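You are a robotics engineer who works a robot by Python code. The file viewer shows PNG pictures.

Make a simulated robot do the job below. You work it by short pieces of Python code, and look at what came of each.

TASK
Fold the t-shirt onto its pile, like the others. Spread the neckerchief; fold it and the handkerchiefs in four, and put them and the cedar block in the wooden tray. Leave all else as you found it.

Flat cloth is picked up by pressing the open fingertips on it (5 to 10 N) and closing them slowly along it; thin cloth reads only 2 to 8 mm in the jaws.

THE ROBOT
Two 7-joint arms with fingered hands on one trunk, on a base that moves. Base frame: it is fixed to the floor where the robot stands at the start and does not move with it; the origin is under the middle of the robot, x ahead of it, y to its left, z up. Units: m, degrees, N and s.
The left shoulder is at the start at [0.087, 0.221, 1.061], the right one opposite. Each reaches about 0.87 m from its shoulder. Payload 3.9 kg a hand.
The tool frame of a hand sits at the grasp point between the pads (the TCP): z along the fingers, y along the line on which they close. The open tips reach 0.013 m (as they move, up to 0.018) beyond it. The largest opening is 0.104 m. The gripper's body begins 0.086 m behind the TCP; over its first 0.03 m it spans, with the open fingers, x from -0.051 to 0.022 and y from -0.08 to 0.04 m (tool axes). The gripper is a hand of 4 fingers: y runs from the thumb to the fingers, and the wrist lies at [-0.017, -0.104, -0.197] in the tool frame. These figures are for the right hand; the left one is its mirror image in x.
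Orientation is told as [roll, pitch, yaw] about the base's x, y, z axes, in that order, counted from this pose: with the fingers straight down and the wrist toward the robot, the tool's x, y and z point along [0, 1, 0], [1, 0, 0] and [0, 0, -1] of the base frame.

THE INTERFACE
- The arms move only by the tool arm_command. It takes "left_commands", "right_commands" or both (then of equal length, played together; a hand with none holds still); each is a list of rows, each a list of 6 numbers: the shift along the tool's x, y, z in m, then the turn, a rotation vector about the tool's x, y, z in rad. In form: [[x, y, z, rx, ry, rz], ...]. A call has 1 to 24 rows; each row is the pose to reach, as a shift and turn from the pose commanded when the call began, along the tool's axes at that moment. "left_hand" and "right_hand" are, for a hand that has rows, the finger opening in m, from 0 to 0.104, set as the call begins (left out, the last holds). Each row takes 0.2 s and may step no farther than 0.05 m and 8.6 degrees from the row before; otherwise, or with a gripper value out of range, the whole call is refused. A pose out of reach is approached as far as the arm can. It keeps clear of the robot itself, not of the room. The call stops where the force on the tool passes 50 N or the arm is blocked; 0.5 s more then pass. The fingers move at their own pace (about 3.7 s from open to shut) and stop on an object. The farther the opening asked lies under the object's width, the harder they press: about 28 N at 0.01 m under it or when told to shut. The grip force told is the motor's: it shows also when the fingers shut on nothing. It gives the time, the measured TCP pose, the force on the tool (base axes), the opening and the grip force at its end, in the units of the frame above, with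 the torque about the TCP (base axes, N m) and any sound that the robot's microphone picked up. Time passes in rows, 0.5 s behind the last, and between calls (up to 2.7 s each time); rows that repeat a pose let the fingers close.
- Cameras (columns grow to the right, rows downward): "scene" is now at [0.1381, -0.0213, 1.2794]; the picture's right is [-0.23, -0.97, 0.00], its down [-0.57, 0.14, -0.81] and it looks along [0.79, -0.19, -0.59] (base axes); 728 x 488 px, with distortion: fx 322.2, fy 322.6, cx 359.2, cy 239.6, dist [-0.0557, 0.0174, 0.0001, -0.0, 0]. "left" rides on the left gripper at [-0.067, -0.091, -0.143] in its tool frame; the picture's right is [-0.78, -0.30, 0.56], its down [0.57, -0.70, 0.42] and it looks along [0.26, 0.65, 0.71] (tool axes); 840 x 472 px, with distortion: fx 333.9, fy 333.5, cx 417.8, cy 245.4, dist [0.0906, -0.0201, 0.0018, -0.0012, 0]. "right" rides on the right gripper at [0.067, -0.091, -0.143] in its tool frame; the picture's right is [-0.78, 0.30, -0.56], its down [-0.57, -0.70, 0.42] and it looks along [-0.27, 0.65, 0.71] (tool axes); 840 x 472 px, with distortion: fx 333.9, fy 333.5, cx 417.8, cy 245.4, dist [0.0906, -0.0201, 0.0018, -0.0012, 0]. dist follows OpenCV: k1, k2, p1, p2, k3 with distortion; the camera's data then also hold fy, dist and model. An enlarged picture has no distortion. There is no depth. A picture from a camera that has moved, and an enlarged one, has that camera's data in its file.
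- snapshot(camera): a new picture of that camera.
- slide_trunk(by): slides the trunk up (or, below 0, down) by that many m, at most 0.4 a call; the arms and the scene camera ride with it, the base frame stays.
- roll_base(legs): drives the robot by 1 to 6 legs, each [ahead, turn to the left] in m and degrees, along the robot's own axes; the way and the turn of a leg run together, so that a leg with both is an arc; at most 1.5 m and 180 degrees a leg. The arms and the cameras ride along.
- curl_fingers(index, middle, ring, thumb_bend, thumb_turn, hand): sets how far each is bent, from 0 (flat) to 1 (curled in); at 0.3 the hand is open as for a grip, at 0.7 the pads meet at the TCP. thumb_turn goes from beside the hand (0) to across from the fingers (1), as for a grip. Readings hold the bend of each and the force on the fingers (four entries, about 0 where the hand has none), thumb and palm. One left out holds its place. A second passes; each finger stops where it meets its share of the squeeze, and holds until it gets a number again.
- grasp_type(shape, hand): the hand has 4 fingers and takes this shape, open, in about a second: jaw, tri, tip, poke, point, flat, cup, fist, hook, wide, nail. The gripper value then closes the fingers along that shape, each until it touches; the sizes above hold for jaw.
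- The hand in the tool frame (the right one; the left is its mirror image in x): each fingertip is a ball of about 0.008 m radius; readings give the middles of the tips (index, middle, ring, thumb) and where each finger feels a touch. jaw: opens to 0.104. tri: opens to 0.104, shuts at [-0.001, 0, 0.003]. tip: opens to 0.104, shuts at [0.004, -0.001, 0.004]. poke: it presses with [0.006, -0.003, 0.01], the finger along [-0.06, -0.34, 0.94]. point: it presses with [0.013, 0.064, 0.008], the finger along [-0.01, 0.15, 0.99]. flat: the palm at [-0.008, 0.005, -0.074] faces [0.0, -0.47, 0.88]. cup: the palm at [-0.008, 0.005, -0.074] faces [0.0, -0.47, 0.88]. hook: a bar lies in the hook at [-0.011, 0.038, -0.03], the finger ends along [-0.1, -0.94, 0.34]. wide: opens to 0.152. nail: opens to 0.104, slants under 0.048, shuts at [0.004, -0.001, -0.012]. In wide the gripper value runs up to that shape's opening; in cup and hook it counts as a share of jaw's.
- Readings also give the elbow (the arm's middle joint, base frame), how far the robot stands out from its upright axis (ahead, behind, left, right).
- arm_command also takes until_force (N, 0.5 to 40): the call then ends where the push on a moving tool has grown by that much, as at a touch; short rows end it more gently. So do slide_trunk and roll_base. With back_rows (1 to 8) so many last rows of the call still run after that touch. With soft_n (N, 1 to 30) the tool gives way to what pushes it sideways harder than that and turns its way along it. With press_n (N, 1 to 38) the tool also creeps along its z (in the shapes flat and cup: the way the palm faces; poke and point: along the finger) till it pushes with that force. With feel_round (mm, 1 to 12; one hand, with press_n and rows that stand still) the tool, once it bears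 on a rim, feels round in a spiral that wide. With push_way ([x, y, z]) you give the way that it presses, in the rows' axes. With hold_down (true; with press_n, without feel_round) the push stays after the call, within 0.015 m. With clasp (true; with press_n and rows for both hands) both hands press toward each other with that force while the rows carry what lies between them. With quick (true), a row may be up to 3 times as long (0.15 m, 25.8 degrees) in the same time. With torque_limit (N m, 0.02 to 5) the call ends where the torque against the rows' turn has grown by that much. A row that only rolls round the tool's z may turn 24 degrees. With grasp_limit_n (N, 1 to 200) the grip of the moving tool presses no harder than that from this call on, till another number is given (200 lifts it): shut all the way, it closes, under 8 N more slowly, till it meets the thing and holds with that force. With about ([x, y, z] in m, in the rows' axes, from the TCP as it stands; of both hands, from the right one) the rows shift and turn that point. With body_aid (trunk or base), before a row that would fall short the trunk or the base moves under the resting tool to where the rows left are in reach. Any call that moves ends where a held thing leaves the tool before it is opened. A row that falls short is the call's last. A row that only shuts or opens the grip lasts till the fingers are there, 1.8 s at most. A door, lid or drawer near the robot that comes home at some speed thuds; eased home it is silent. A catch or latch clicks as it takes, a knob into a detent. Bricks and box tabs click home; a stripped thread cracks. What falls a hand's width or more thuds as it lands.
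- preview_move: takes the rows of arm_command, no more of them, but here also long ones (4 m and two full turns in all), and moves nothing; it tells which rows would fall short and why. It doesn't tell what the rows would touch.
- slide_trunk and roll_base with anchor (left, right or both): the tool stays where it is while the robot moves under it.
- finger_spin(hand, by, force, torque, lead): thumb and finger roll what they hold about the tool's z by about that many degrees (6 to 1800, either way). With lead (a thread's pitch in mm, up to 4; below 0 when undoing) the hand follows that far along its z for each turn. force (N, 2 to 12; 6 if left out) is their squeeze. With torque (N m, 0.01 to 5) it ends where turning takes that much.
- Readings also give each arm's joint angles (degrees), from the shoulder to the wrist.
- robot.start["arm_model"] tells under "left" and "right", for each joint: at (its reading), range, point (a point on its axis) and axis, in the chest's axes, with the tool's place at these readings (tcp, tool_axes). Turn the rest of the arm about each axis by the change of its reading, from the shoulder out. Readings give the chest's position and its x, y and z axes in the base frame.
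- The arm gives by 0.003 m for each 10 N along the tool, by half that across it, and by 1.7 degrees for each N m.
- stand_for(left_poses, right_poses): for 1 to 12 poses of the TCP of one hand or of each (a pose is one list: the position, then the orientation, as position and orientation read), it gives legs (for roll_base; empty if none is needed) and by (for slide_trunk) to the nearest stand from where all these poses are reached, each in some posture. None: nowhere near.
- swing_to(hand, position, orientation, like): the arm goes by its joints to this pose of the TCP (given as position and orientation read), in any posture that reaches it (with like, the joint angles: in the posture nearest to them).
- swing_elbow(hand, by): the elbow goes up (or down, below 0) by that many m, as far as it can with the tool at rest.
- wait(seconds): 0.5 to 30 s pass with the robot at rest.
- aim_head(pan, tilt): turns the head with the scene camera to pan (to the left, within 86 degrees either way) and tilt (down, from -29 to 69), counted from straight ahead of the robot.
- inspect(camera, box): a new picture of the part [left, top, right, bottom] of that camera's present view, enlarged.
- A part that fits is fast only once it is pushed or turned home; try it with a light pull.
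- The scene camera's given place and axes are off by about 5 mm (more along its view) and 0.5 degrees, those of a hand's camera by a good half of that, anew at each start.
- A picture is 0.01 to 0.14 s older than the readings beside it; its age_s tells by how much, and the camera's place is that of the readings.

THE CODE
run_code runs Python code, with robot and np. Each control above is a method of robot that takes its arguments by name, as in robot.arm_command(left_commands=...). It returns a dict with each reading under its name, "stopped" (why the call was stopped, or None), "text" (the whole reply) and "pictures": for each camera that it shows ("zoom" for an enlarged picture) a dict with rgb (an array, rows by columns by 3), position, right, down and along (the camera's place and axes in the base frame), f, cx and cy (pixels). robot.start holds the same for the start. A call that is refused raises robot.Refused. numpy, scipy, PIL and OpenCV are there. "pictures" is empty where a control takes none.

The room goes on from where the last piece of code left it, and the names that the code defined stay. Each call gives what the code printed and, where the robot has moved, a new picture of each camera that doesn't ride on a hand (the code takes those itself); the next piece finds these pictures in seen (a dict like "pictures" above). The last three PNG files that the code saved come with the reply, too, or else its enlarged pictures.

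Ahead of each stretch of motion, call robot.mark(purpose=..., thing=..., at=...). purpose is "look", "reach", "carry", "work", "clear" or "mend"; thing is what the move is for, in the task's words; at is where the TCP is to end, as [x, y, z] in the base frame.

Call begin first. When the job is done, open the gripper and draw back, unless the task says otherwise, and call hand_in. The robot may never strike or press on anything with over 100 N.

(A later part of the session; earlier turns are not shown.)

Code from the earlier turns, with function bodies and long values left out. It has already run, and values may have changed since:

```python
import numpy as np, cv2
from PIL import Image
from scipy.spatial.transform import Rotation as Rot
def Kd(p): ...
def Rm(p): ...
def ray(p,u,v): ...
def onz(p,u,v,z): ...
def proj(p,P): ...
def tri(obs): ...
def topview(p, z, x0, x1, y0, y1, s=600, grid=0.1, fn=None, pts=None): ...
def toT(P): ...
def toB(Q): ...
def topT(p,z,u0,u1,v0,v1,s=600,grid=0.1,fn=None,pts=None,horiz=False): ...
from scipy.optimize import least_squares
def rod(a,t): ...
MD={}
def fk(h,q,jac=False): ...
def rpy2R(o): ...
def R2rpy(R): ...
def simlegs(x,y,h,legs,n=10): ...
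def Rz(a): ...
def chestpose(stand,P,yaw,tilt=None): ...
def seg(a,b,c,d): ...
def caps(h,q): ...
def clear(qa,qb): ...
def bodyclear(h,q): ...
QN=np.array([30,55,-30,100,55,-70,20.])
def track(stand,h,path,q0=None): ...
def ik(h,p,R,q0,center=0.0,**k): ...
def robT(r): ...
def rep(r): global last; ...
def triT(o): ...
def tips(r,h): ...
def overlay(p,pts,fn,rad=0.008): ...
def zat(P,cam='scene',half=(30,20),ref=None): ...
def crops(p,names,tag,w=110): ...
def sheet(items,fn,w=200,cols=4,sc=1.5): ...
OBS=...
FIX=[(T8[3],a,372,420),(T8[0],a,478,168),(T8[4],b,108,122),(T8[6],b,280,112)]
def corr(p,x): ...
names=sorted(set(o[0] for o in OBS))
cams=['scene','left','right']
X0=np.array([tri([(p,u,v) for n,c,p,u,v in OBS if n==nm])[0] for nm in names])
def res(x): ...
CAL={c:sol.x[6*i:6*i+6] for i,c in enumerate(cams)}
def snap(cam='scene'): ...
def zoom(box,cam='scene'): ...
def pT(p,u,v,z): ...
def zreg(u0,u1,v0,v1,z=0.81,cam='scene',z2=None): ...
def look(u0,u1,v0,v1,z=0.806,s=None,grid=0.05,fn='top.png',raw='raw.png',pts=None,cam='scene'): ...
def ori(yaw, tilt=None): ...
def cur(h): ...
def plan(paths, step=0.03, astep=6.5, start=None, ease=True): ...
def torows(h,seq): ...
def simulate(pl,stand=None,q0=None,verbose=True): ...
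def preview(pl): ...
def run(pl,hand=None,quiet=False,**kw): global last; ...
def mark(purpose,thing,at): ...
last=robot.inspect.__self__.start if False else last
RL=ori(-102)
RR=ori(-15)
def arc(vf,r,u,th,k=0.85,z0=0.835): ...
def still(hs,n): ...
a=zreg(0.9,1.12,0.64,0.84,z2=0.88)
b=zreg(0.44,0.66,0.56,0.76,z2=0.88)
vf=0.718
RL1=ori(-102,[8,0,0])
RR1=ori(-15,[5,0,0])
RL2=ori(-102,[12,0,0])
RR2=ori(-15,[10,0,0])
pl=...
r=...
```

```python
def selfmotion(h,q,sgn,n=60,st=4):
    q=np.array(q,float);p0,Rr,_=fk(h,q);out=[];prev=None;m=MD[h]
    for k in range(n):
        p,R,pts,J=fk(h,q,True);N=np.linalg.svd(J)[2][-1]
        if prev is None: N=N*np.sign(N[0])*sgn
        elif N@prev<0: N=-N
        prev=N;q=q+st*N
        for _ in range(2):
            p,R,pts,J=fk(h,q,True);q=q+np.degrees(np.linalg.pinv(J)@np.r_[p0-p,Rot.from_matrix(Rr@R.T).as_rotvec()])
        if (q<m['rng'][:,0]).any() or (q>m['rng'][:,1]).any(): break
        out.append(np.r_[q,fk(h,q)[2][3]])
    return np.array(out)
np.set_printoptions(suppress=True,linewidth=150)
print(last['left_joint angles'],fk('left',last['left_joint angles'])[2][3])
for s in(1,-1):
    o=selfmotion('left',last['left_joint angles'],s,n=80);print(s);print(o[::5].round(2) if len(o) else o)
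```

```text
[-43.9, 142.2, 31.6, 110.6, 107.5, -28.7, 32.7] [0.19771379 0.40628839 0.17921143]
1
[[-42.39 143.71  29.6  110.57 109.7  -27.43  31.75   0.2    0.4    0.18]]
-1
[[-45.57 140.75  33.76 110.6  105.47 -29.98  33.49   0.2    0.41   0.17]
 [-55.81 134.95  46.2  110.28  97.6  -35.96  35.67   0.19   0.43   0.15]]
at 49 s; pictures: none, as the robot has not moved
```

```python
def simbase(stands,q0=None,hands=('left','right')):
    q={h:np.array(last[h+'_joint angles'],float) if q0 is None else q0[h] for h in('left','right')};em=0
    for s in stands:
        for h in hands:
            p,R=cur(h);q[h],e,a=ik(h,Rz(-s[2])@(p-np.array([s[0],s[1],s[3]])),Rz(-s[2])@R,q[h]);em=max(em,e+0.003*a)
    return q,em
s0=robT(last)
for d,dz in((0.08,0),(0.10,0),(0.12,0),(0.15,0),(0.18,0),(0.22,0),(0,-0.1),(0.05,-0.1)):
    ss=[s0+np.array([0,-d,0,dz])*t for t in np.linspace(0,1,12)]
    q,em=simbase(ss);print('d',d,dz,'err',round(em,4),q['left'].round(),q['right'].round())
    simulate(pl,stand=ss[-1],q0=q)
```

```text
d 0.08 0 err 0.0002 [-29. 121.  21. 130.  86. -39.  44.] [ 35.  71. -38. 121.  97. -63. -28.]
left err mm [0, 0, 0, 0, 13, 33, 52, 71, 89, 105] q end [-63, 144, 35, 105, 84, -15, 50]
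right err mm [0, 0, 0, 0, 0, 0, 0, 0, 0, 0] q end [45, 57, -48, 94, 100, -67, -39]
arm clearance 0.378 body 0.227
d 0.1 0 err 0.0002 [-20. 113.  14. 135.  82. -46.  44.] [ 30.  73. -34. 125.  96. -63. -26.]
left err mm [0, 0, 0, 0, 0, 16, 35, 54, 72, 88] q end [-63, 144, 34, 106, 84, -15, 50]
right err mm [0, 0, 0, 0, 0, 0, 0, 0, 0, 0] q end [42, 60, -47, 100, 99, -66, -37]
arm clearance 0.377 body 0.227
d 0.12 0 err 0.0002 [-19. 100.  16. 139.  77. -56.  42.] [ 24.  73. -30. 129.  94. -63. -25.]
left err mm [0, 0, 0, 0, 0, 0, 18, 37, 55, 72] q end [-63, 144, 34, 107, 83, -15, 50]
right err mm [0, 0, 0, 0, 0, 0, 0, 0, 0, 0] q end [39, 63, -46, 105, 98, -64, -35]
arm clearance 0.375 body 0.228
d 0.15 0 err 0.0075 [-63. 102.  57. 141.  78. -52.  42.] [ 15.  73. -23. 135.  92. -64. -23.]
left err mm [0, 0, 0, 0, 0, 0, 0, 12, 30, 47] q end [-63, 144, 33, 109, 82, -16, 51]
right err mm [0, 0, 0, 0, 0, 0, 0, 0, 0, 0] q end [34, 66, -44, 112, 97, -63, -33]
arm clearance 0.374 body 0.212
d 0.18 0 err 0.0337 [-63. 100.  58. 141.  84. -54.  37.] [  7.  73. -16. 140.  90. -65. -22.]
left err mm [8, 0, 0, 0, 0, 0, 0, 0, 6, 24] q end [-63, 144, 31, 111, 80, -16, 54]
right err mm [0, 0, 0, 0, 0, 0, 0, 0, 0, 0] q end [28, 69, -40, 119, 95, -62, -31]
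arm clearance 0.373 body 0.185
d 0.22 0 err 0.067 [-63.  96.  60. 141.  91. -58.  30.] [  -3.   20.   -1.  141.   63. -112.  -32.]
left err mm [43, 18, 1, 0, 0, 0, 0, 0, 0, 0] q end [-63, 142, 30, 115, 72, -17, 60]
right err mm [10, 0, 0, 0, 0, 0, 0, 0, 0, 0] q end [18, 70, -33, 127, 91, -63, -28]
arm clearance 0.372 body 0.109
d 0 -0.1 err 0.0002 [-41. 133.  46. 107. 111. -49.  27.] [ 58.  68. -45. 103. 108. -72. -30.]
left err mm [0, 0, 11, 33, 51, 68, 85, 100, 115, 128] q end [-63, 144, 47, 94, 103, -26, 30]
right err mm [0, 0, 0, 0, 0, 0, 0, 0, 0, 0] q end [64, 51, -51, 74, 107, -77, -43]
arm clearance 0.379 body 0.218
d 0.05 -0.1 err 0.0002 [-27. 124.  35. 120. 106. -52.  32.] [ 50.  74. -38. 116. 109. -70. -26.]
left err mm [0, 0, 0, 0, 5, 22, 38, 53, 68, 81] q end [-63, 144, 48, 95, 106, -29, 28]
right err mm [0, 0, 0, 0, 0, 0, 0, 0, 0, 0] q end [58, 60, -49, 91, 108, -74, -36]
arm clearance 0.378 body 0.22
at 49 s; pictures: none, as the robot has not moved
```

```python
for d in (0.10,0.11,0.12,0.13):
    ss=[s0+np.array([0,-d,0,0])*t for t in np.linspace(0,1,12)]
    q,em=simbase(ss);print('d',d,q['left'].round(),fk('left',q['left'])[2][3].round(2))
    for s in(1,-1):
        o=selfmotion('left',q['left'],s,n=80);print(s);print(o[::6].round(2) if len(o) else o)
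```

```text
d 0.1 [-20. 113.  14. 135.  82. -46.  44.] [0.1  0.49 0.11]
1
[[-17.32 113.03  11.54 135.29  82.11 -45.45  43.96   0.1    0.49   0.11]
 [ -7.67 123.26  -0.47 136.07  86.58 -36.36  45.23   0.11   0.47   0.15]
 [ -9.19 139.67  -2.68 135.92  96.   -22.08  44.63   0.12   0.41   0.21]]
-1
[[-22.9  112.45  17.19 134.89  81.78 -46.    43.82   0.1    0.49   0.11]
 [-39.95 111.82  33.99 133.76  80.97 -46.68  43.56   0.1    0.49   0.1 ]
 [-57.17 111.61  50.65 132.82  79.98 -47.03  43.38   0.1    0.49   0.1 ]]
d 0.11 [-17. 105.  13. 137.  79. -52.  43.] [0.09 0.5  0.08]
1
[[ -14.34  104.33   10.47  137.45   78.36  -52.91   42.81    0.09    0.5     0.07]
 [  -4.17   90.47    3.64  137.96   72.93  -65.12   39.81    0.09    0.51    0.  ]
 [   0.3    73.77    3.26  137.87   65.82  -79.36   35.1     0.1     0.5    -0.08]
 [   3.94   57.18    4.04  137.47   57.53  -92.78   28.98    0.12    0.47   -0.15]
 [   7.62   41.1     5.35  136.71   47.59 -104.64   21.15    0.14    0.41   -0.21]
 [  11.62   26.01    7.24  135.46   35.77 -114.12   11.37    0.16    0.35   -0.25]]
-1
[[-19.84 106.34  15.42 137.08  79.1  -51.08  43.16   0.09   0.5    0.08]
 [-37.09 108.59  31.7  135.96  79.58 -48.96  43.46   0.09   0.5    0.09]
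 [-54.45 109.3   48.21 134.99  79.09 -48.22  43.51   0.09   0.5    0.1 ]]
d 0.12 [-19. 100.  16. 139.  77. -56.  42.] [0.08 0.51 0.05]
1
[[ -16.48   98.33   13.73  139.23   75.91  -57.94   41.8     0.08    0.51    0.04]
 [  -6.33   84.07    6.99  139.69   70.33  -70.57   38.31    0.08    0.51   -0.03]
 [  -0.93   67.63    5.59  139.6    63.09  -84.51   33.2     0.1     0.49   -0.11]
 [   3.32   51.25    5.76  139.16   54.42  -97.53   26.58    0.11    0.45   -0.18]
 [   7.42   35.5     6.71  138.28   43.93 -108.76   18.13    0.14    0.39   -0.23]]
-1
[[-21.61 101.3   18.07 138.91  76.99 -55.21  42.42   0.08   0.51   0.06]
 [-38.65 105.52  33.61 137.86  78.21 -51.09  43.24   0.08   0.5    0.08]
 [-56.09 107.02  49.89 136.94  78.06 -49.37  43.53   0.08   0.5    0.09]]
d 0.13 [-22.  96.  19. 141.  75. -59.  41.] [0.07 0.51 0.04]
1
[[ -19.24   94.4    17.01  140.98   74.37  -61.06   41.09    0.07    0.51    0.03]
 [  -8.63   80.42    9.75  141.44   68.92  -73.57   37.43    0.08    0.51   -0.05]
 [  -2.49   64.23    7.51  141.38   61.67  -87.32   32.14    0.09    0.49   -0.12]
 [   2.24   48.03    7.11  140.92   52.82 -100.13   25.27    0.11    0.44   -0.19]
 [   6.68   32.5     7.69  140.     42.06 -111.06   16.51    0.13    0.38   -0.24]]
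-1
[[-24.23  97.6   21.16 140.69  75.52 -58.06  41.83   0.07   0.51   0.04]
 [-41.08 102.81  36.2  139.7   77.07 -52.82  43.     0.07   0.5    0.07]
 [-58.56 104.88  52.27 138.82  77.13 -50.3   43.5    0.07   0.5    0.09]]
at 49 s; pictures: none, as the robot has not moved
```

```python
mark('work','t-shirt',[1.012,0.525,0.84])
r=robot.roll_base(legs=[[0.125,0]],anchor='both');rep(r);print(r['left_elbow'])
o=selfmotion('left',last['left_joint angles'],1,n=40);print(o[::5].round(2))
simulate(pl);r=preview(pl)
```

```text
t 53.4 stopped None stand [  0.724   1.138 -89.95    1.162]
  left [1.009 0.689 0.971] [  -2.    8. -102.] F [-0.1, -0.1, -0.2] open 0.0 grip 27.6 fing [0.0, 0.0, 0.0, 0.0, 0.0, 0.1] q [-16, 96, 14, 140, 76, -60, 41]
  right [0.558 0.703 0.893] [  5.   1. -15.] F [0.0, -0.1, -0.3] open 0.0 grip 28.1 fing [0.0, 0.0, 0.1, 0.0, 0.0, 0.0] q [13, 56, -15, 130, 83, -80, -25]
[2.092, 0.446, 1.1921]
[[ -14.07   93.43   12.58  140.22   74.71  -62.38   40.24    0.08    0.51    0.02]
 [  -6.52   80.9     7.97  140.5    69.67  -73.45   37.08    0.08    0.51   -0.04]
 [  -1.82   67.27    6.55  140.44   63.59  -85.04   32.85    0.09    0.49   -0.11]
 [   1.96   53.63    6.34  140.12   56.49  -96.03   27.56    0.11    0.46   -0.17]
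 [   5.49   40.36    6.77  139.52   48.16 -105.91   21.      0.13    0.41   -0.21]
 [   9.08   27.75    7.76  138.56   38.45 -114.16   13.05    0.15    0.36   -0.25]]
left err mm [0, 0, 0, 0, 0, 0, 18, 37, 55, 71] q end [-63, 144, 34, 107, 83, -16, 51]
right err mm [0, 0, 0, 0, 0, 0, 0, 0, 0, 0] q end [38, 64, -45, 106, 98, -64, -35]
arm clearance 0.375 body 0.228
preview: every row is in reach
left fingertips at the last pose, as now bent (base frame): [[1.718, 0.001, 0.836], [1.734, -0.007, 0.834], [1.752, -0.013, 0.838], [1.732, 0.008, 0.839]]
right fingertips at the last pose, as now bent (base frame): [[1.324, 0.237, 0.83], [1.313, 0.223, 0.826], [1.298, 0.21, 0.828], [1.308, 0.238, 0.83]]
at 54 s; pictures: scene
```

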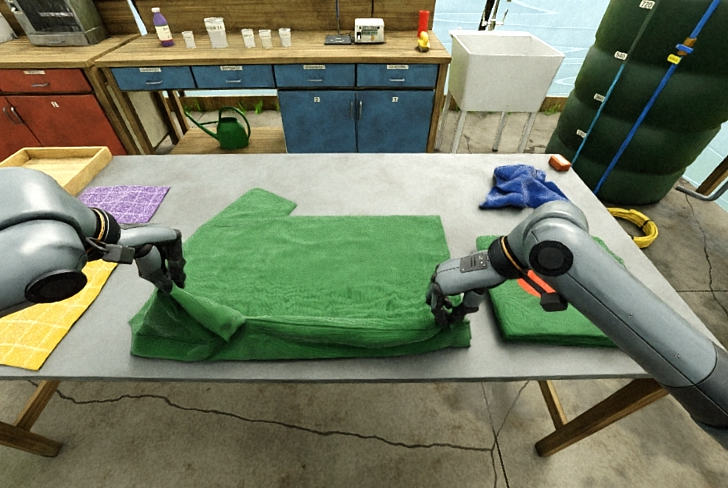

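```python
r=robot.swing_elbow(hand='left',by=-0.09);rep(r)
pl=plan({'left':[([1.010,0.595,0.925],RL2),([1.012,0.525,0.84],RL2)],
         'right':[([0.553,0.66,0.87],RR2),([0.549,0.63,0.832],RR2)]},step=[0.026,0.02])
Q,E,_,_=simulate(pl);r=preview(pl)
if 'every row' in r['text'] and max(E['left'])<0.003:
    r=run(pl)
    p=look(0.4,1.3,0.0,0.9,z=0.81)
```

```text
t 55.4 stopped None stand [  0.724   1.138 -89.95    1.162]
  left [1.008 0.689 0.971] [  -2.    8. -102.] F [0.0, 0.2, -0.4] open 0.0 grip 27.9 fing [0.1, 0.0, 0.0, 0.0, 0.0, 0.1] q [-6, 80, 8, 140, 70, -74, 37]
  right [0.558 0.704 0.892] [  5.   1. -15.] F [0.2, 0.1, -0.3] open 0.0 grip 28.0 fing [0.0, 0.0, 0.0, 0.1, 0.1, 0.0] q [13, 56, -15, 130, 83, -80, -25]
left err mm [0, 0, 0, 0, 0, 0, 0, 0, 0, 0] q end [48, 70, -60, 99, 68, -55, 31]
right err mm [0, 0, 0, 0, 0, 0, 0, 0, 0, 0] q end [38, 64, -45, 106, 98, -64, -35]
arm clearance 0.372 body 0.234
preview: every row is in reach
left fingertips at the last pose, as now bent (base frame): [[1.719, 0.001, 0.836], [1.735, -0.008, 0.834], [1.752, -0.014, 0.838], [1.733, 0.007, 0.839]]
right fingertips at the last pose, as now bent (base frame): [[1.323, 0.237, 0.83], [1.312, 0.223, 0.826], [1.298, 0.21, 0.828], [1.308, 0.238, 0.83]]
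t 59.0 stopped None stand [  0.724   1.138 -89.95    1.162]
  left [1.012 0.525 0.84 ] [  -2.   12. -102.] F [-0.2, 0.2, -0.1] open 0.0 grip 27.9 fing [0.0, 0.0, 0.0, 0.1, 0.0, 0.1] q [32, 59, -35, 98, 58, -68, 25]
  right [0.549 0.631 0.833] [ 10.   3. -15.] F [0.2, -0.1, -0.1] open 0.0 grip 28.3 fing [0.0, 0.0, 0.1, 0.1, 0.0, 0.0] q [25, 48, -25, 106, 83, -81, -34]
  * left joints allow a turn about the tool's z of [90.0, -140.0]
  * right joints allow a turn about the tool's z of [120.0, -150.0]
at 59 s; pictures: scene, raw.png, top.png
```

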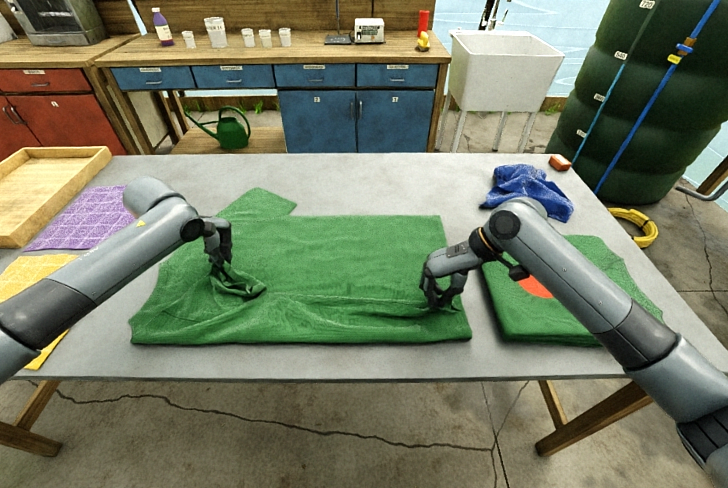

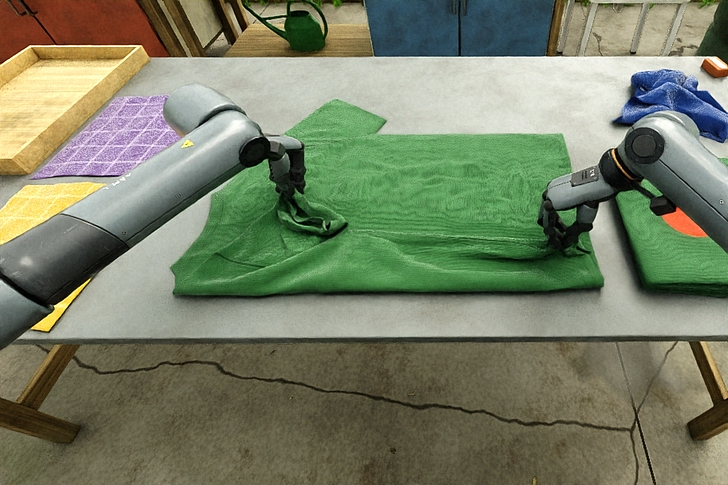

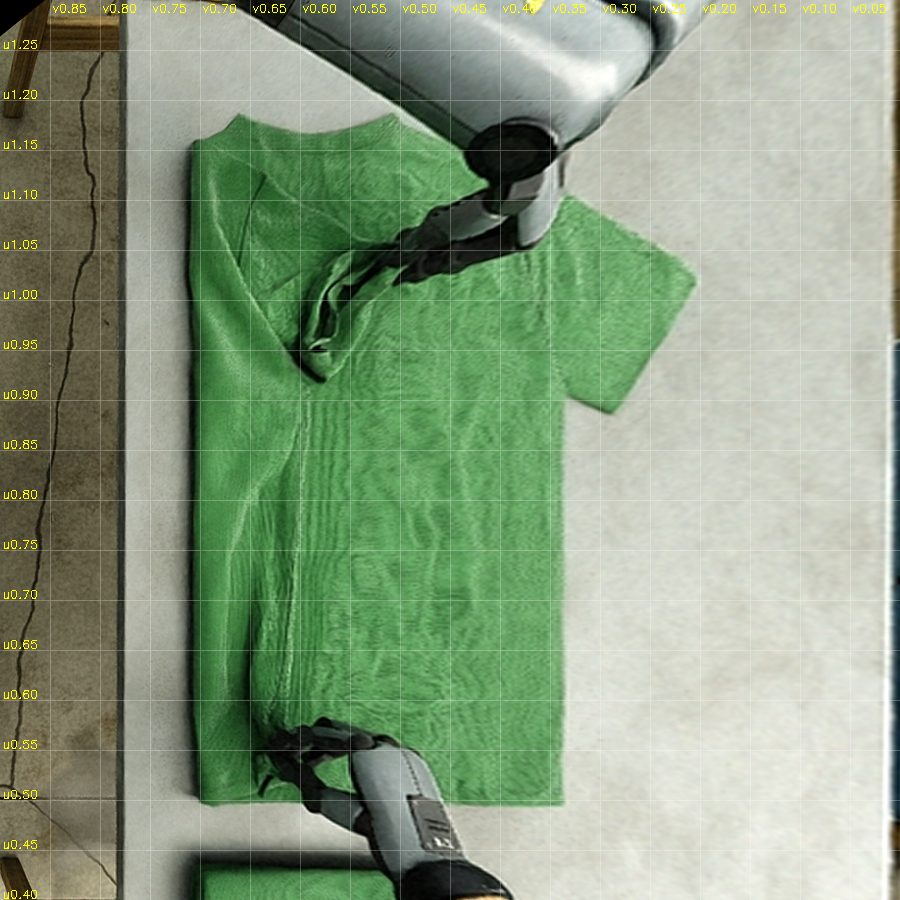

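```python
a=zreg(0.88,1.16,0.44,0.72,z2=0.86);b=zreg(0.46,0.68,0.55,0.74,z2=0.86)
Image.fromarray(np.vstack([a['rgb'],b['rgb']])).save('a.png')
Image.fromarray(np.vstack([zoom([250,150,670,386],'left')['rgb'],zoom([200,200,620,436],'right')['rgb']])).save('c.png')
```

```text
at 59 s; pictures: a.png, c.png
```

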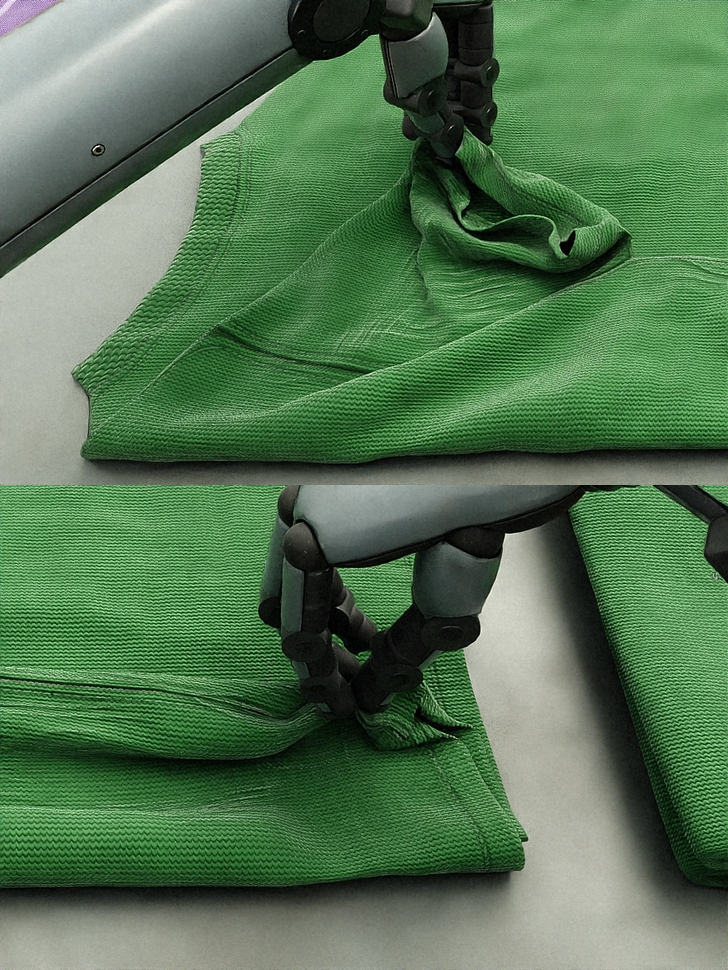

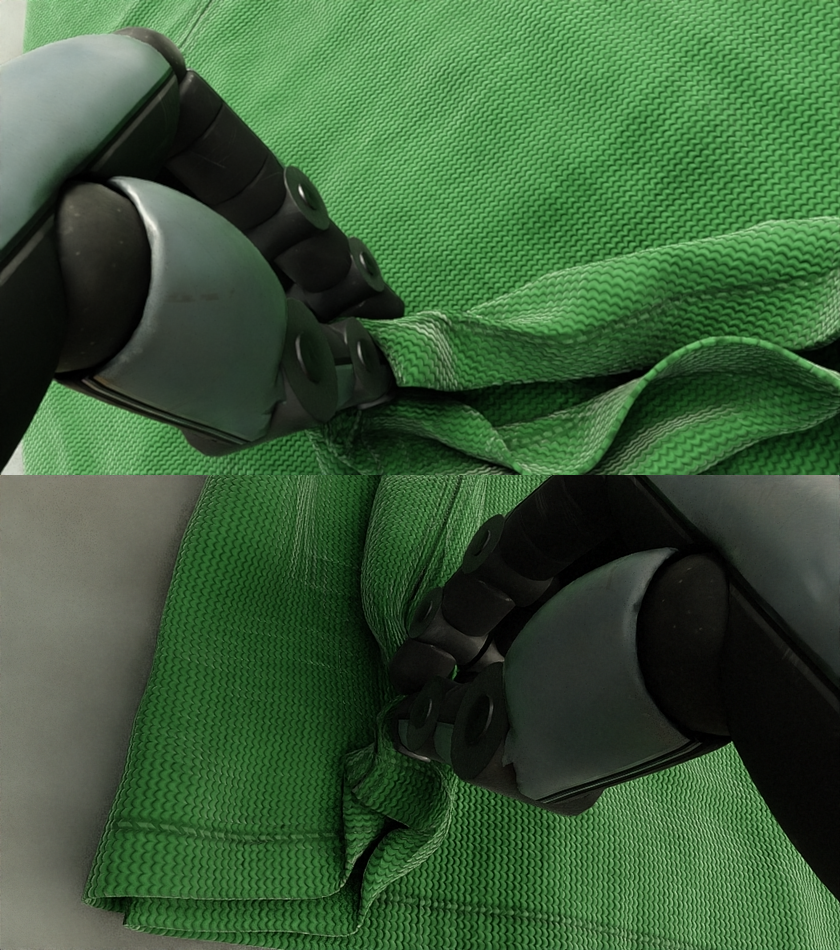

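```python
mark('clear','t-shirt',[1.01,0.505,0.842])
pl=plan({'left':[([1.009,0.503,0.84],RL2)],'right':[([0.545,0.618,0.836],RR2)]},step=0.0035)
r=run(pl,hand=0.05)
a=zreg(0.88,1.16,0.44,0.72,z2=0.86);b=zreg(0.46,0.68,0.55,0.74,z2=0.86)
Image.fromarray(np.vstack([a['rgb'],b['rgb']])).save('a.png')
Image.fromarray(np.vstack([snap('left')['rgb'],snap('right')['rgb']])).save('c.png')
```

```text
t 60.9 stopped None stand [  0.724   1.138 -89.95    1.162]
  left [1.009 0.503 0.839] [  -2.   12. -102.] F [-0.1, -0.1, -0.3] open 0.0497 grip 0.1 fing [0.1, 0.0, 0.0, 0.0, 0.1, 0.1] q [36, 55, -37, 92, 58, -68, 22]
  right [0.544 0.617 0.836] [  9.   3. -15.] F [0.0, 0.4, -0.3] open 0.05 grip 0.0 fing [0.0, 0.0, 0.0, 0.0, 0.0, 0.0] q [27, 47, -25, 103, 84, -82, -36]
  * left joints allow a turn about the tool's z of [70.0, -130.0]
  * right joints allow a turn about the tool's z of [120.0, -150.0]
at 61 s; pictures: scene, a.png, c.png
```

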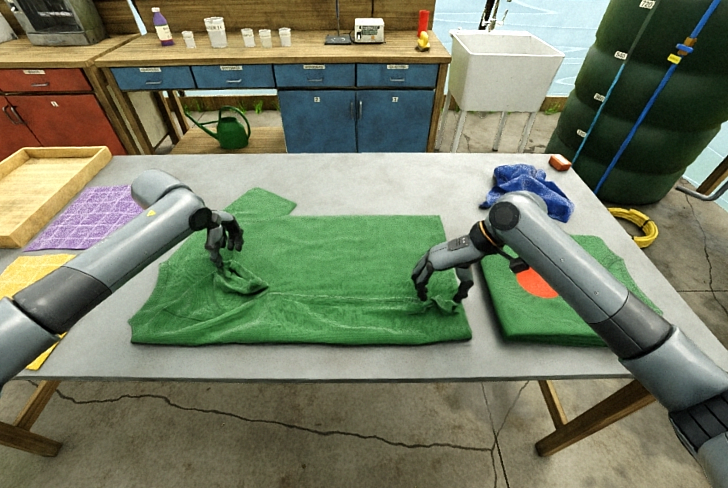

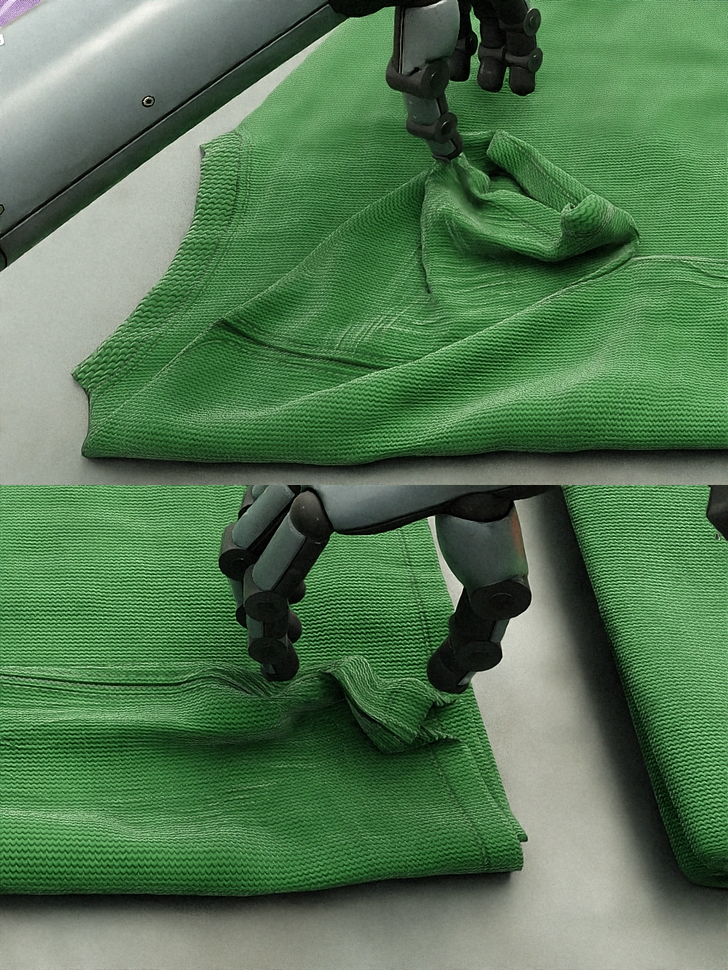

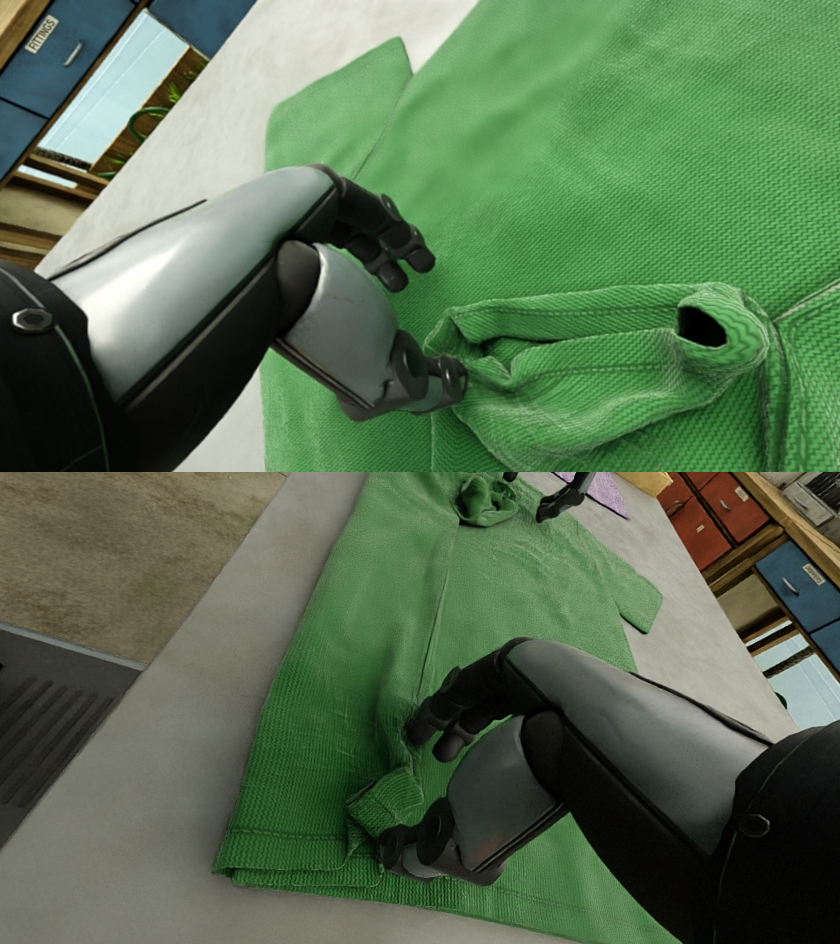

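```python
p=zreg(0.45,1.2,0.17,0.45,z=0.805);Image.fromarray(p['rgb']).save('raw.png')
a=topT(p,0.805,0.85,1.2,0.15,0.45,s=1500,grid=0.05);b=topT(p,0.805,0.44,0.79,0.2,0.5,s=1500,grid=0.05)
Image.fromarray(np.hstack([a[:520],b[:520]])).save('top.png')
st=np.array([0.724,1.008,-90,1.162])
RLf=ori(-80);RRf=ori(-133)
pl=plan({'left':[([1.015,0.235,0.814],RLf)],'right':[([0.515,0.353,0.811],RRf)]},start={'left':(np.array([1.015,0.235,0.87]),RLf),'right':(np.array([0.515,0.353,0.87]),RRf)})
simulate(pl,stand=st,q0={'left':QN,'right':QN});
```

```text
left err mm [0, 0] q end [53, 36, -48, 55, 39, -52, 41]
right err mm [0, 0] q end [39, 34, -48, 86, 15, -89, 89]
arm clearance 0.263 body 0.171
at 61 s; pictures: raw.png, top.png
```

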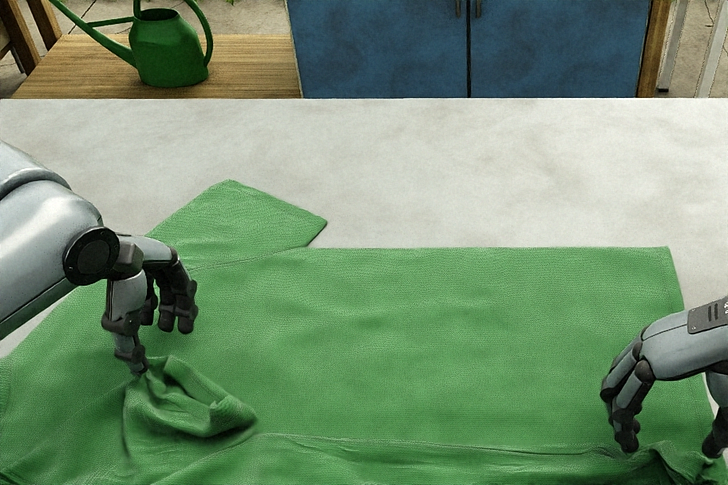

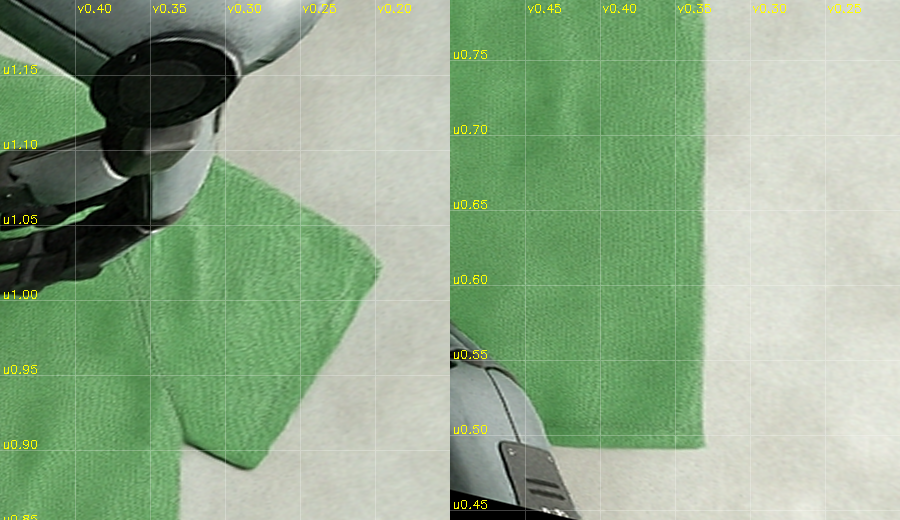

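```python
RLf=ori(-79);RRf=ori(-134)
mark('reach','t-shirt',[1.0165,0.229,0.815])
pl=plan({'left':[([1.009,0.475,0.875],ori(-98,[9,0,0])),([1.0165,0.359,0.86],RLf)],'right':[([0.54,0.60,0.872],ori(-30,[7,0,0])),([0.5155,0.4845,0.86],RRf)]},astep=7.8)
simulate(pl);r=preview(pl)
r=run(pl,hand={'left':0.05,'right':0.05})
t0=r['clock']
r=robot.roll_base(legs=[[0.13,0]]);rep(r)
a=zreg(0.9,1.12,0.15,0.35,z2=0.88);b=zreg(0.42,0.64,0.28,0.48,z2=0.88)
Image.fromarray(np.vstack([snap('left')['rgb'],snap('right')['rgb']])).save('c.png')
```

```text
left err mm [0, 0, 0, 0, 0, 0, 0, 0, 0, 0, 0, 0, 0, 0, 0, 0] q end [60, 43, -59, 59, 48, -54, 46]
right err mm [0, 0, 0, 0, 0, 0, 0, 0, 0, 0, 0, 0, 0, 0, 0, 0] q end [68, 54, -83, 97, 45, -82, 110]
arm clearance 0.264 body 0.237
preview: every row is in reach
left fingertips at the last pose, as now bent (base frame): [[1.668, -0.192, 0.856], [1.689, -0.195, 0.856], [1.71, -0.197, 0.86], [1.685, -0.127, 0.857]]
right fingertips at the last pose, as now bent (base frame): [[1.215, 0.079, 0.855], [1.205, 0.097, 0.855], [1.195, 0.116, 0.859], [1.269, 0.121, 0.857]]
t 64.7 stopped None stand [  0.724   1.138 -89.95    1.162]
  left [1.016 0.359 0.86 ] [  0.   0. -79.] F [0.2, 0.2, -0.1] open 0.0497 grip 0.1 fing [0.0, 0.1, 0.1, 0.1, 0.0, 0.0] q [54, 37, -43, 58, 39, -59, 39]
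  right [0.516 0.485 0.859] [  -0.    0. -134.] F [-0.3, 0.2, -0.4] open 0.05 grip 0.1 fing [0.1, 0.0, 0.0, 0.1, 0.0, 0.0] q [37, 26, -35, 88, 6, -98, 79]
  * left joints allow a turn about the tool's z of [40.0, -50.0]
  * right joints allow a turn about the tool's z of [40.0, -160.0]
t 66.4 stopped None stand [  0.725   1.008 -90.35    1.161]
  left [1.015 0.228 0.859] [  0.   0. -79.] F [0.0, 0.1, -0.4] open 0.0497 grip 0.0 fing [0.0, 0.0, 0.1, 0.0, 0.0, 0.0] q [54, 38, -43, 58, 38, -59, 39]
  right [0.515 0.355 0.858] [  -0.    0. -134.] F [-0.3, 0.1, -0.3] open 0.05 grip 0.0 fing [0.0, 0.0, 0.0, 0.0, 0.1, 0.1] q [37, 26, -35, 88, 6, -98, 79]
at 66 s; pictures: scene, c.png
```

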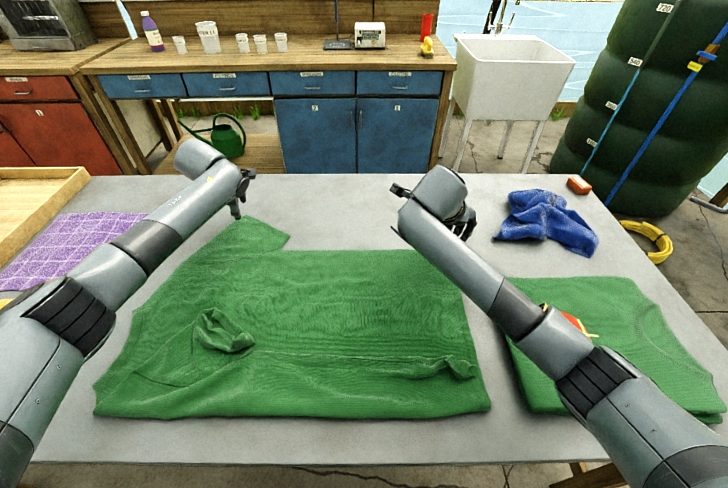

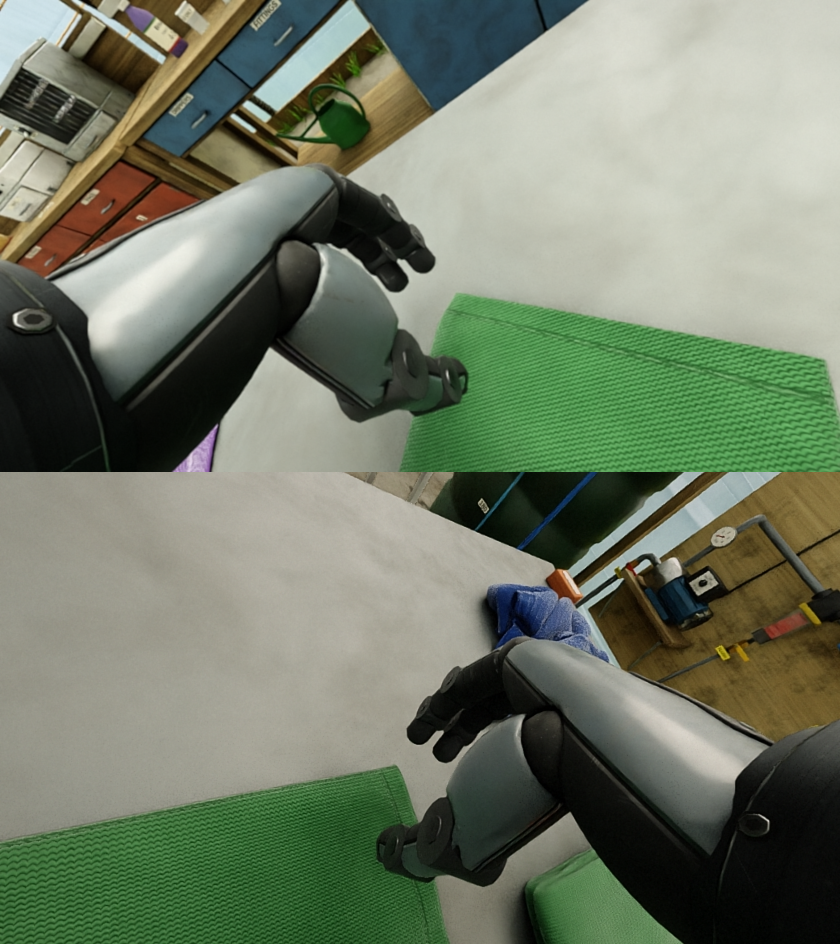

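```python
def raw(cam): return robot.snapshot(camera=cam)['pictures'][cam]
for h,uv,z in(('left',(458,294),0.814-0.012+0.003),('right',(398,294),0.811-0.012+0.003)):
    print(h,pT(raw(h),*uv,z).round(4),pT(snap(h),*uv,z).round(4))
zl=robot.inspect(camera='left',box=[330,220,530,420])['pictures']['zoom'];zr=robot.inspect(camera='right',box=[310,220,510,420])['pictures']['zoom']
overlay(zl,tips(last,'left'),'a.png');overlay(zr,tips(last,'right'),'b.png')
Image.fromarray(np.vstack([np.array(Image.open('a.png')),np.array(Image.open('b.png'))])).save('c.png')
import os;os.remove('a.png');os.remove('b.png')
```

```text
left [1.0143 0.1966 0.805 ] [1.02   0.1944 0.805 ]
right [0.4824 0.3305 0.802 ] [0.4884 0.3237 0.802 ]
at 66 s; pictures: c.png
```

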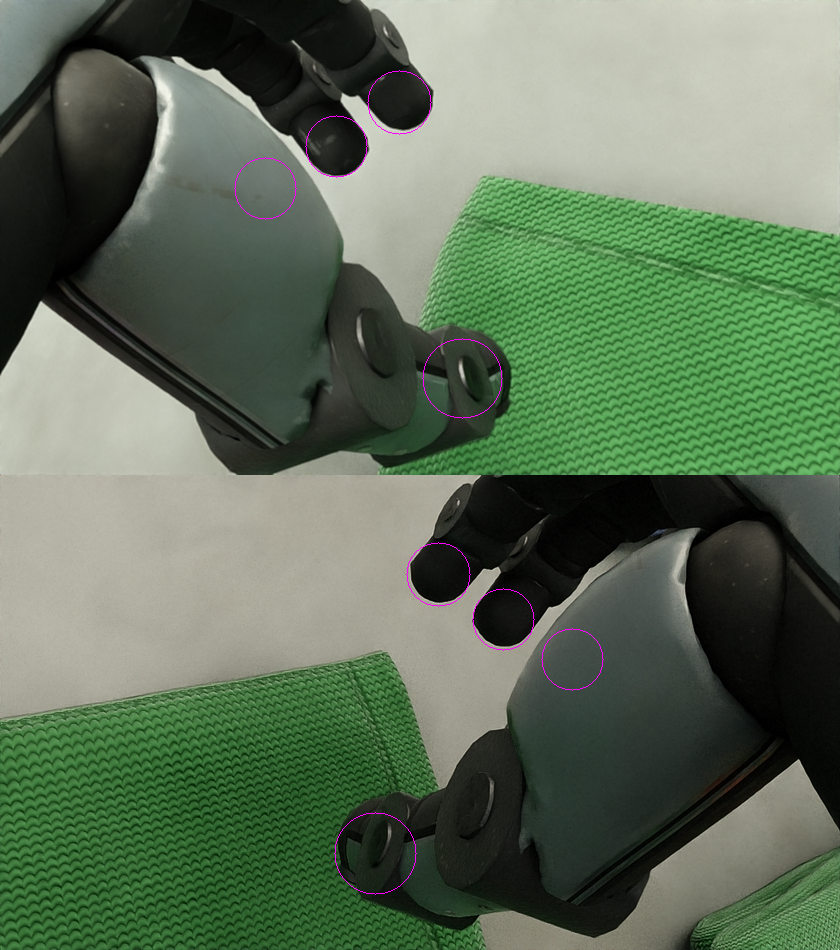

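```python
Sraw=robot.snapshot(camera='scene')['pictures']['scene']
EX=[(toB([1.0143,0.1966,0.805]),toB([1.023,0.197,0.805]),p),(toB([0.4824,0.3305,0.803]),toB([0.492,0.331,0.805]),p)]
def uncorr(q,x):
    R=Rot.from_rotvec(x[3:]).as_matrix().T@Rm(q);o=dict(q);o['right'],o['down'],o['along']=R;o['position']=np.array(q['position'])-R.T@x[:3];return o
FIX2=[(A,uncorr(pp,CAL['scene']),*proj(pp,B)[0]) for A,B,pp in EX]
def res(x):
    C={c:x[6*i:6*i+6] for i,c in enumerate(cams)};X=x[18:].reshape(-1,3);out=[]
    for n,c,p,u,v in OBS:
        q=corr(p,C[c]);P=X[names.index(n)];d=np.linalg.norm(P-q['position'])
        out+=list((proj(q,P)[0]-[u,v])/p['f']*d/(0.002 if c=='scene' else 0.004))
    for k,(P,p,u,v) in enumerate(FIX+FIX2):
        q=corr(p,C['scene']);d=np.linalg.norm(P-q['position']);out+=list((proj(q,P)[0]-[u,v])/p['f']*d/(0.004 if k<4 else 0.002))
    out+=list(C['scene'][:3]/0.007)+list(C['scene'][3:]/np.radians(0.7))
    for c in cams[1:]: out+=list(C[c][:3]/0.0007)+list(C[c][3:]/np.radians(0.2))
    return np.array(out)
sol=least_squares(res,np.r_[np.zeros(18),X0.ravel()],x_scale=0.01)
CAL={c:sol.x[6*i:6*i+6] for i,c in enumerate(cams)};CAL['left']*=0;CAL['right']*=0
print(CAL['scene'][:3].round(4),np.degrees(CAL['scene'][3:]).round(2),np.round(sol.fun[-30:-18],1))
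for n,X in zip(names,sol.x[18:].reshape(-1,3)): print(n,toT(X).round(3))
def press(tg,n=7,w=None,hold=6,step=0.012):
    pl=plan({h:[(p,R)] for h,(p,R) in tg.items()},step=step)
    for h in pl: pl[h]+=[pl[h][-1]]*hold
    return run(pl,hand=w,press_n=n)
mark('reach','t-shirt',[1.008,0.229,0.814])
r=run(plan({'left':[([1.008,0.229,0.822],RLf)],'right':[([0.506,0.354,0.82],RRf)]},step=0.012),hand=0.03,quiet=True)
r=robot.arm_command(**still(['left','right'],6),press_n=7);rep(r)
def hands(fn='c.png',boxes=([300,200,560,420],[280,200,540,420])):
    ims=[zoom(b,h)['rgb'] for h,b in zip(('left','right'),boxes)]
    Image.fromarray(np.vstack(ims)).save(fn)
hands()
```

```text
[ 0.0124 -0.0077  0.    ] [ 0.2  -0.03 -0.12] [-0.8 -0.6 -0.7  0.1 -0.4  0.1 -0.7  0.   2.8 -1.   3.   0.2]
bl [0.025 0.092 0.826]
br [0.038 0.046 0.822]
cloth [0.15  0.109 0.802]
cuffLb [0.884 0.675 0.803]
cuffLt [1.022 0.761 0.803]
cuffRb [0.886 0.082 0.801]
hemL [0.49  0.631 0.803]
hemR [0.489 0.132 0.804]
stem [0.26  0.582 0.832]
tl [0.041 0.095 0.826]
tr [0.055 0.049 0.822]
t 69.3 stopped None stand [  0.725   1.008 -90.35    1.162]
  left [1.008 0.23  0.815] [  0.  -0. -79.] F [1.0, -0.1, 6.6] open 0.0299 grip 0.0 fing [0.1, 0.0, 0.1, 0.0, 0.1, 0.0] q [53, 34, -45, 52, 36, -53, 40]
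  right [0.507 0.356 0.811] [   0.   -0. -134.] F [-0.7, 0.1, 6.9] open 0.0295 grip 0.0 fing [0.1, 0.0, 0.1, 0.0, 0.0, 0.0] q [34, 26, -37, 84, 4, -90, 81]
  * left_mean force [0.43, -0.28, 3.05]
  * right_mean force [-0.39, 0.12, 2.62]
  * left joints allow a turn about the tool's z of [40.0, -40.0]
  * right joints allow a turn about the tool's z of [70.0, -150.0]
at 69 s; pictures: scene, c.png
```

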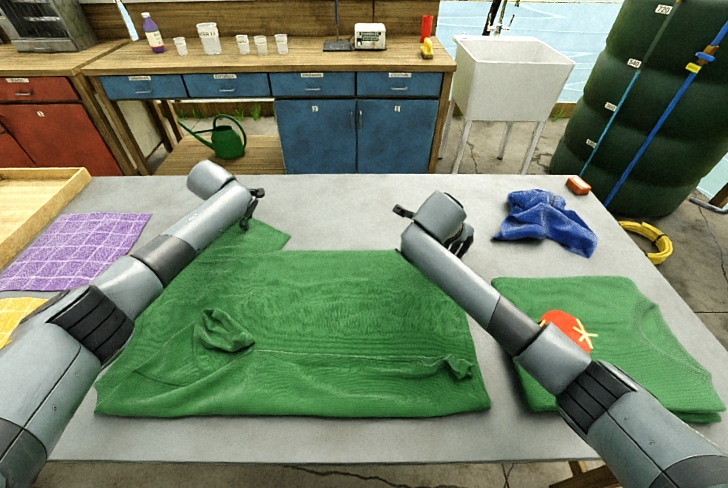

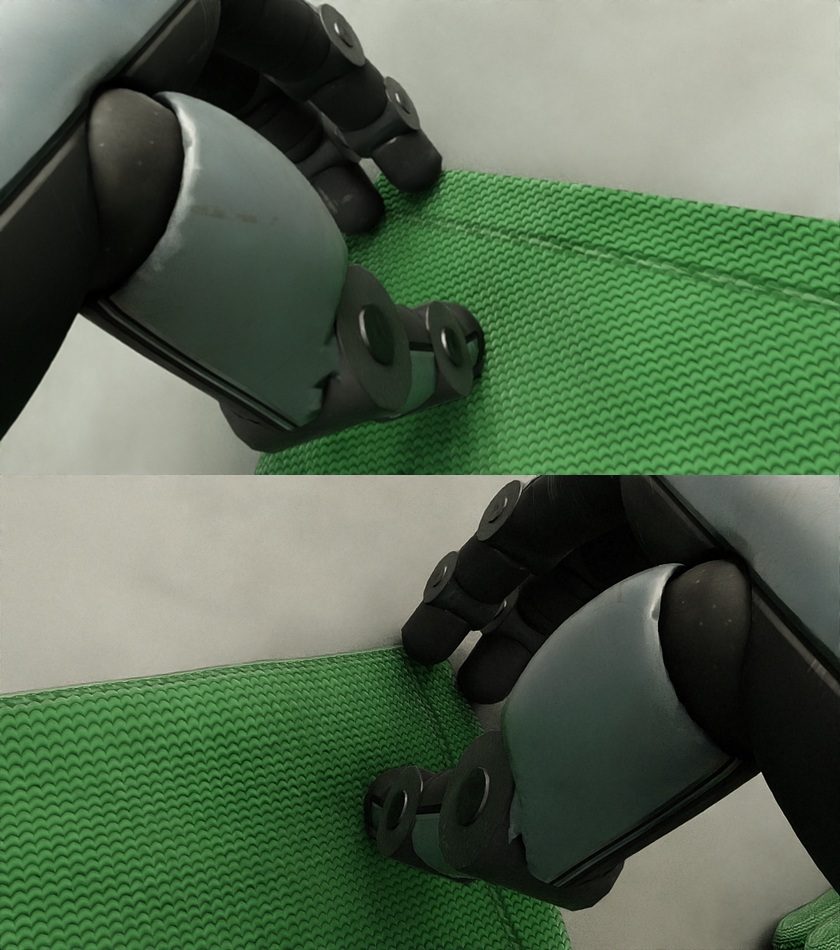

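```python
mark('work','t-shirt',[1.008,0.229,0.814])
r=robot.arm_command(**still(['left','right'],7),left_hand=0.0,right_hand=0.0,press_n=7);rep(r)
hands('b.png')
pl=plan({'left':[([1.008,0.245,0.855],RLf)],'right':[([0.512,0.368,0.845],RRf)]},step=0.012)
r=run(pl)
hands()
```

```text
t 72.4 stopped None stand [  0.725   1.008 -90.35    1.161]
  left [1.007 0.231 0.815] [  0.  -0. -79.] F [-0.2, 1.5, 6.1] open 0.0 grip 27.8 fing [0.1, 0.0, 0.1, 0.0, 0.1, 0.0] q [53, 33, -45, 52, 36, -53, 40]
  right [0.507 0.356 0.81 ] [   0.   -0. -134.] F [1.4, 1.4, 8.5] open 0.0 grip 28.0 fing [0.0, 2.0, 0.0, 0.1, 0.1, 0.0] q [34, 26, -37, 84, 4, -90, 81]
  * left_mean force [-0.3, 1.5, 6.45]
  * right_mean force [1.56, 0.68, 6.33]
  * right_touch [None, [-0.0144, 0.0024, 0.0144], None, None]
  * left joints allow a turn about the tool's z of [40.0, -40.0]
  * right joints allow a turn about the tool's z of [70.0, -150.0]
t 73.7 stopped None stand [  0.725   1.008 -90.35    1.161]
  left [1.01  0.245 0.849] [  0.  -0. -79.] F [-0.1, 0.3, -0.2] open 0.0 grip 19.8 fing [0.1, 0.1, 0.0, 0.1, 0.1, 0.0] q [50, 39, -42, 64, 35, -60, 42]
  right [0.51  0.367 0.84 ] [  -0.    0. -134.] F [-0.2, 0.2, -0.4] open 0.0 grip 28.2 fing [0.0, 0.0, 0.1, 0.1, 0.0, 0.1] q [34, 26, -35, 90, 4, -96, 80]
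  * left joints allow a turn about the tool's z of [50.0, -60.0]
  * right joints allow a turn about the tool's z of [80.0, -160.0]
at 74 s; pictures: scene, b.png, c.png
```

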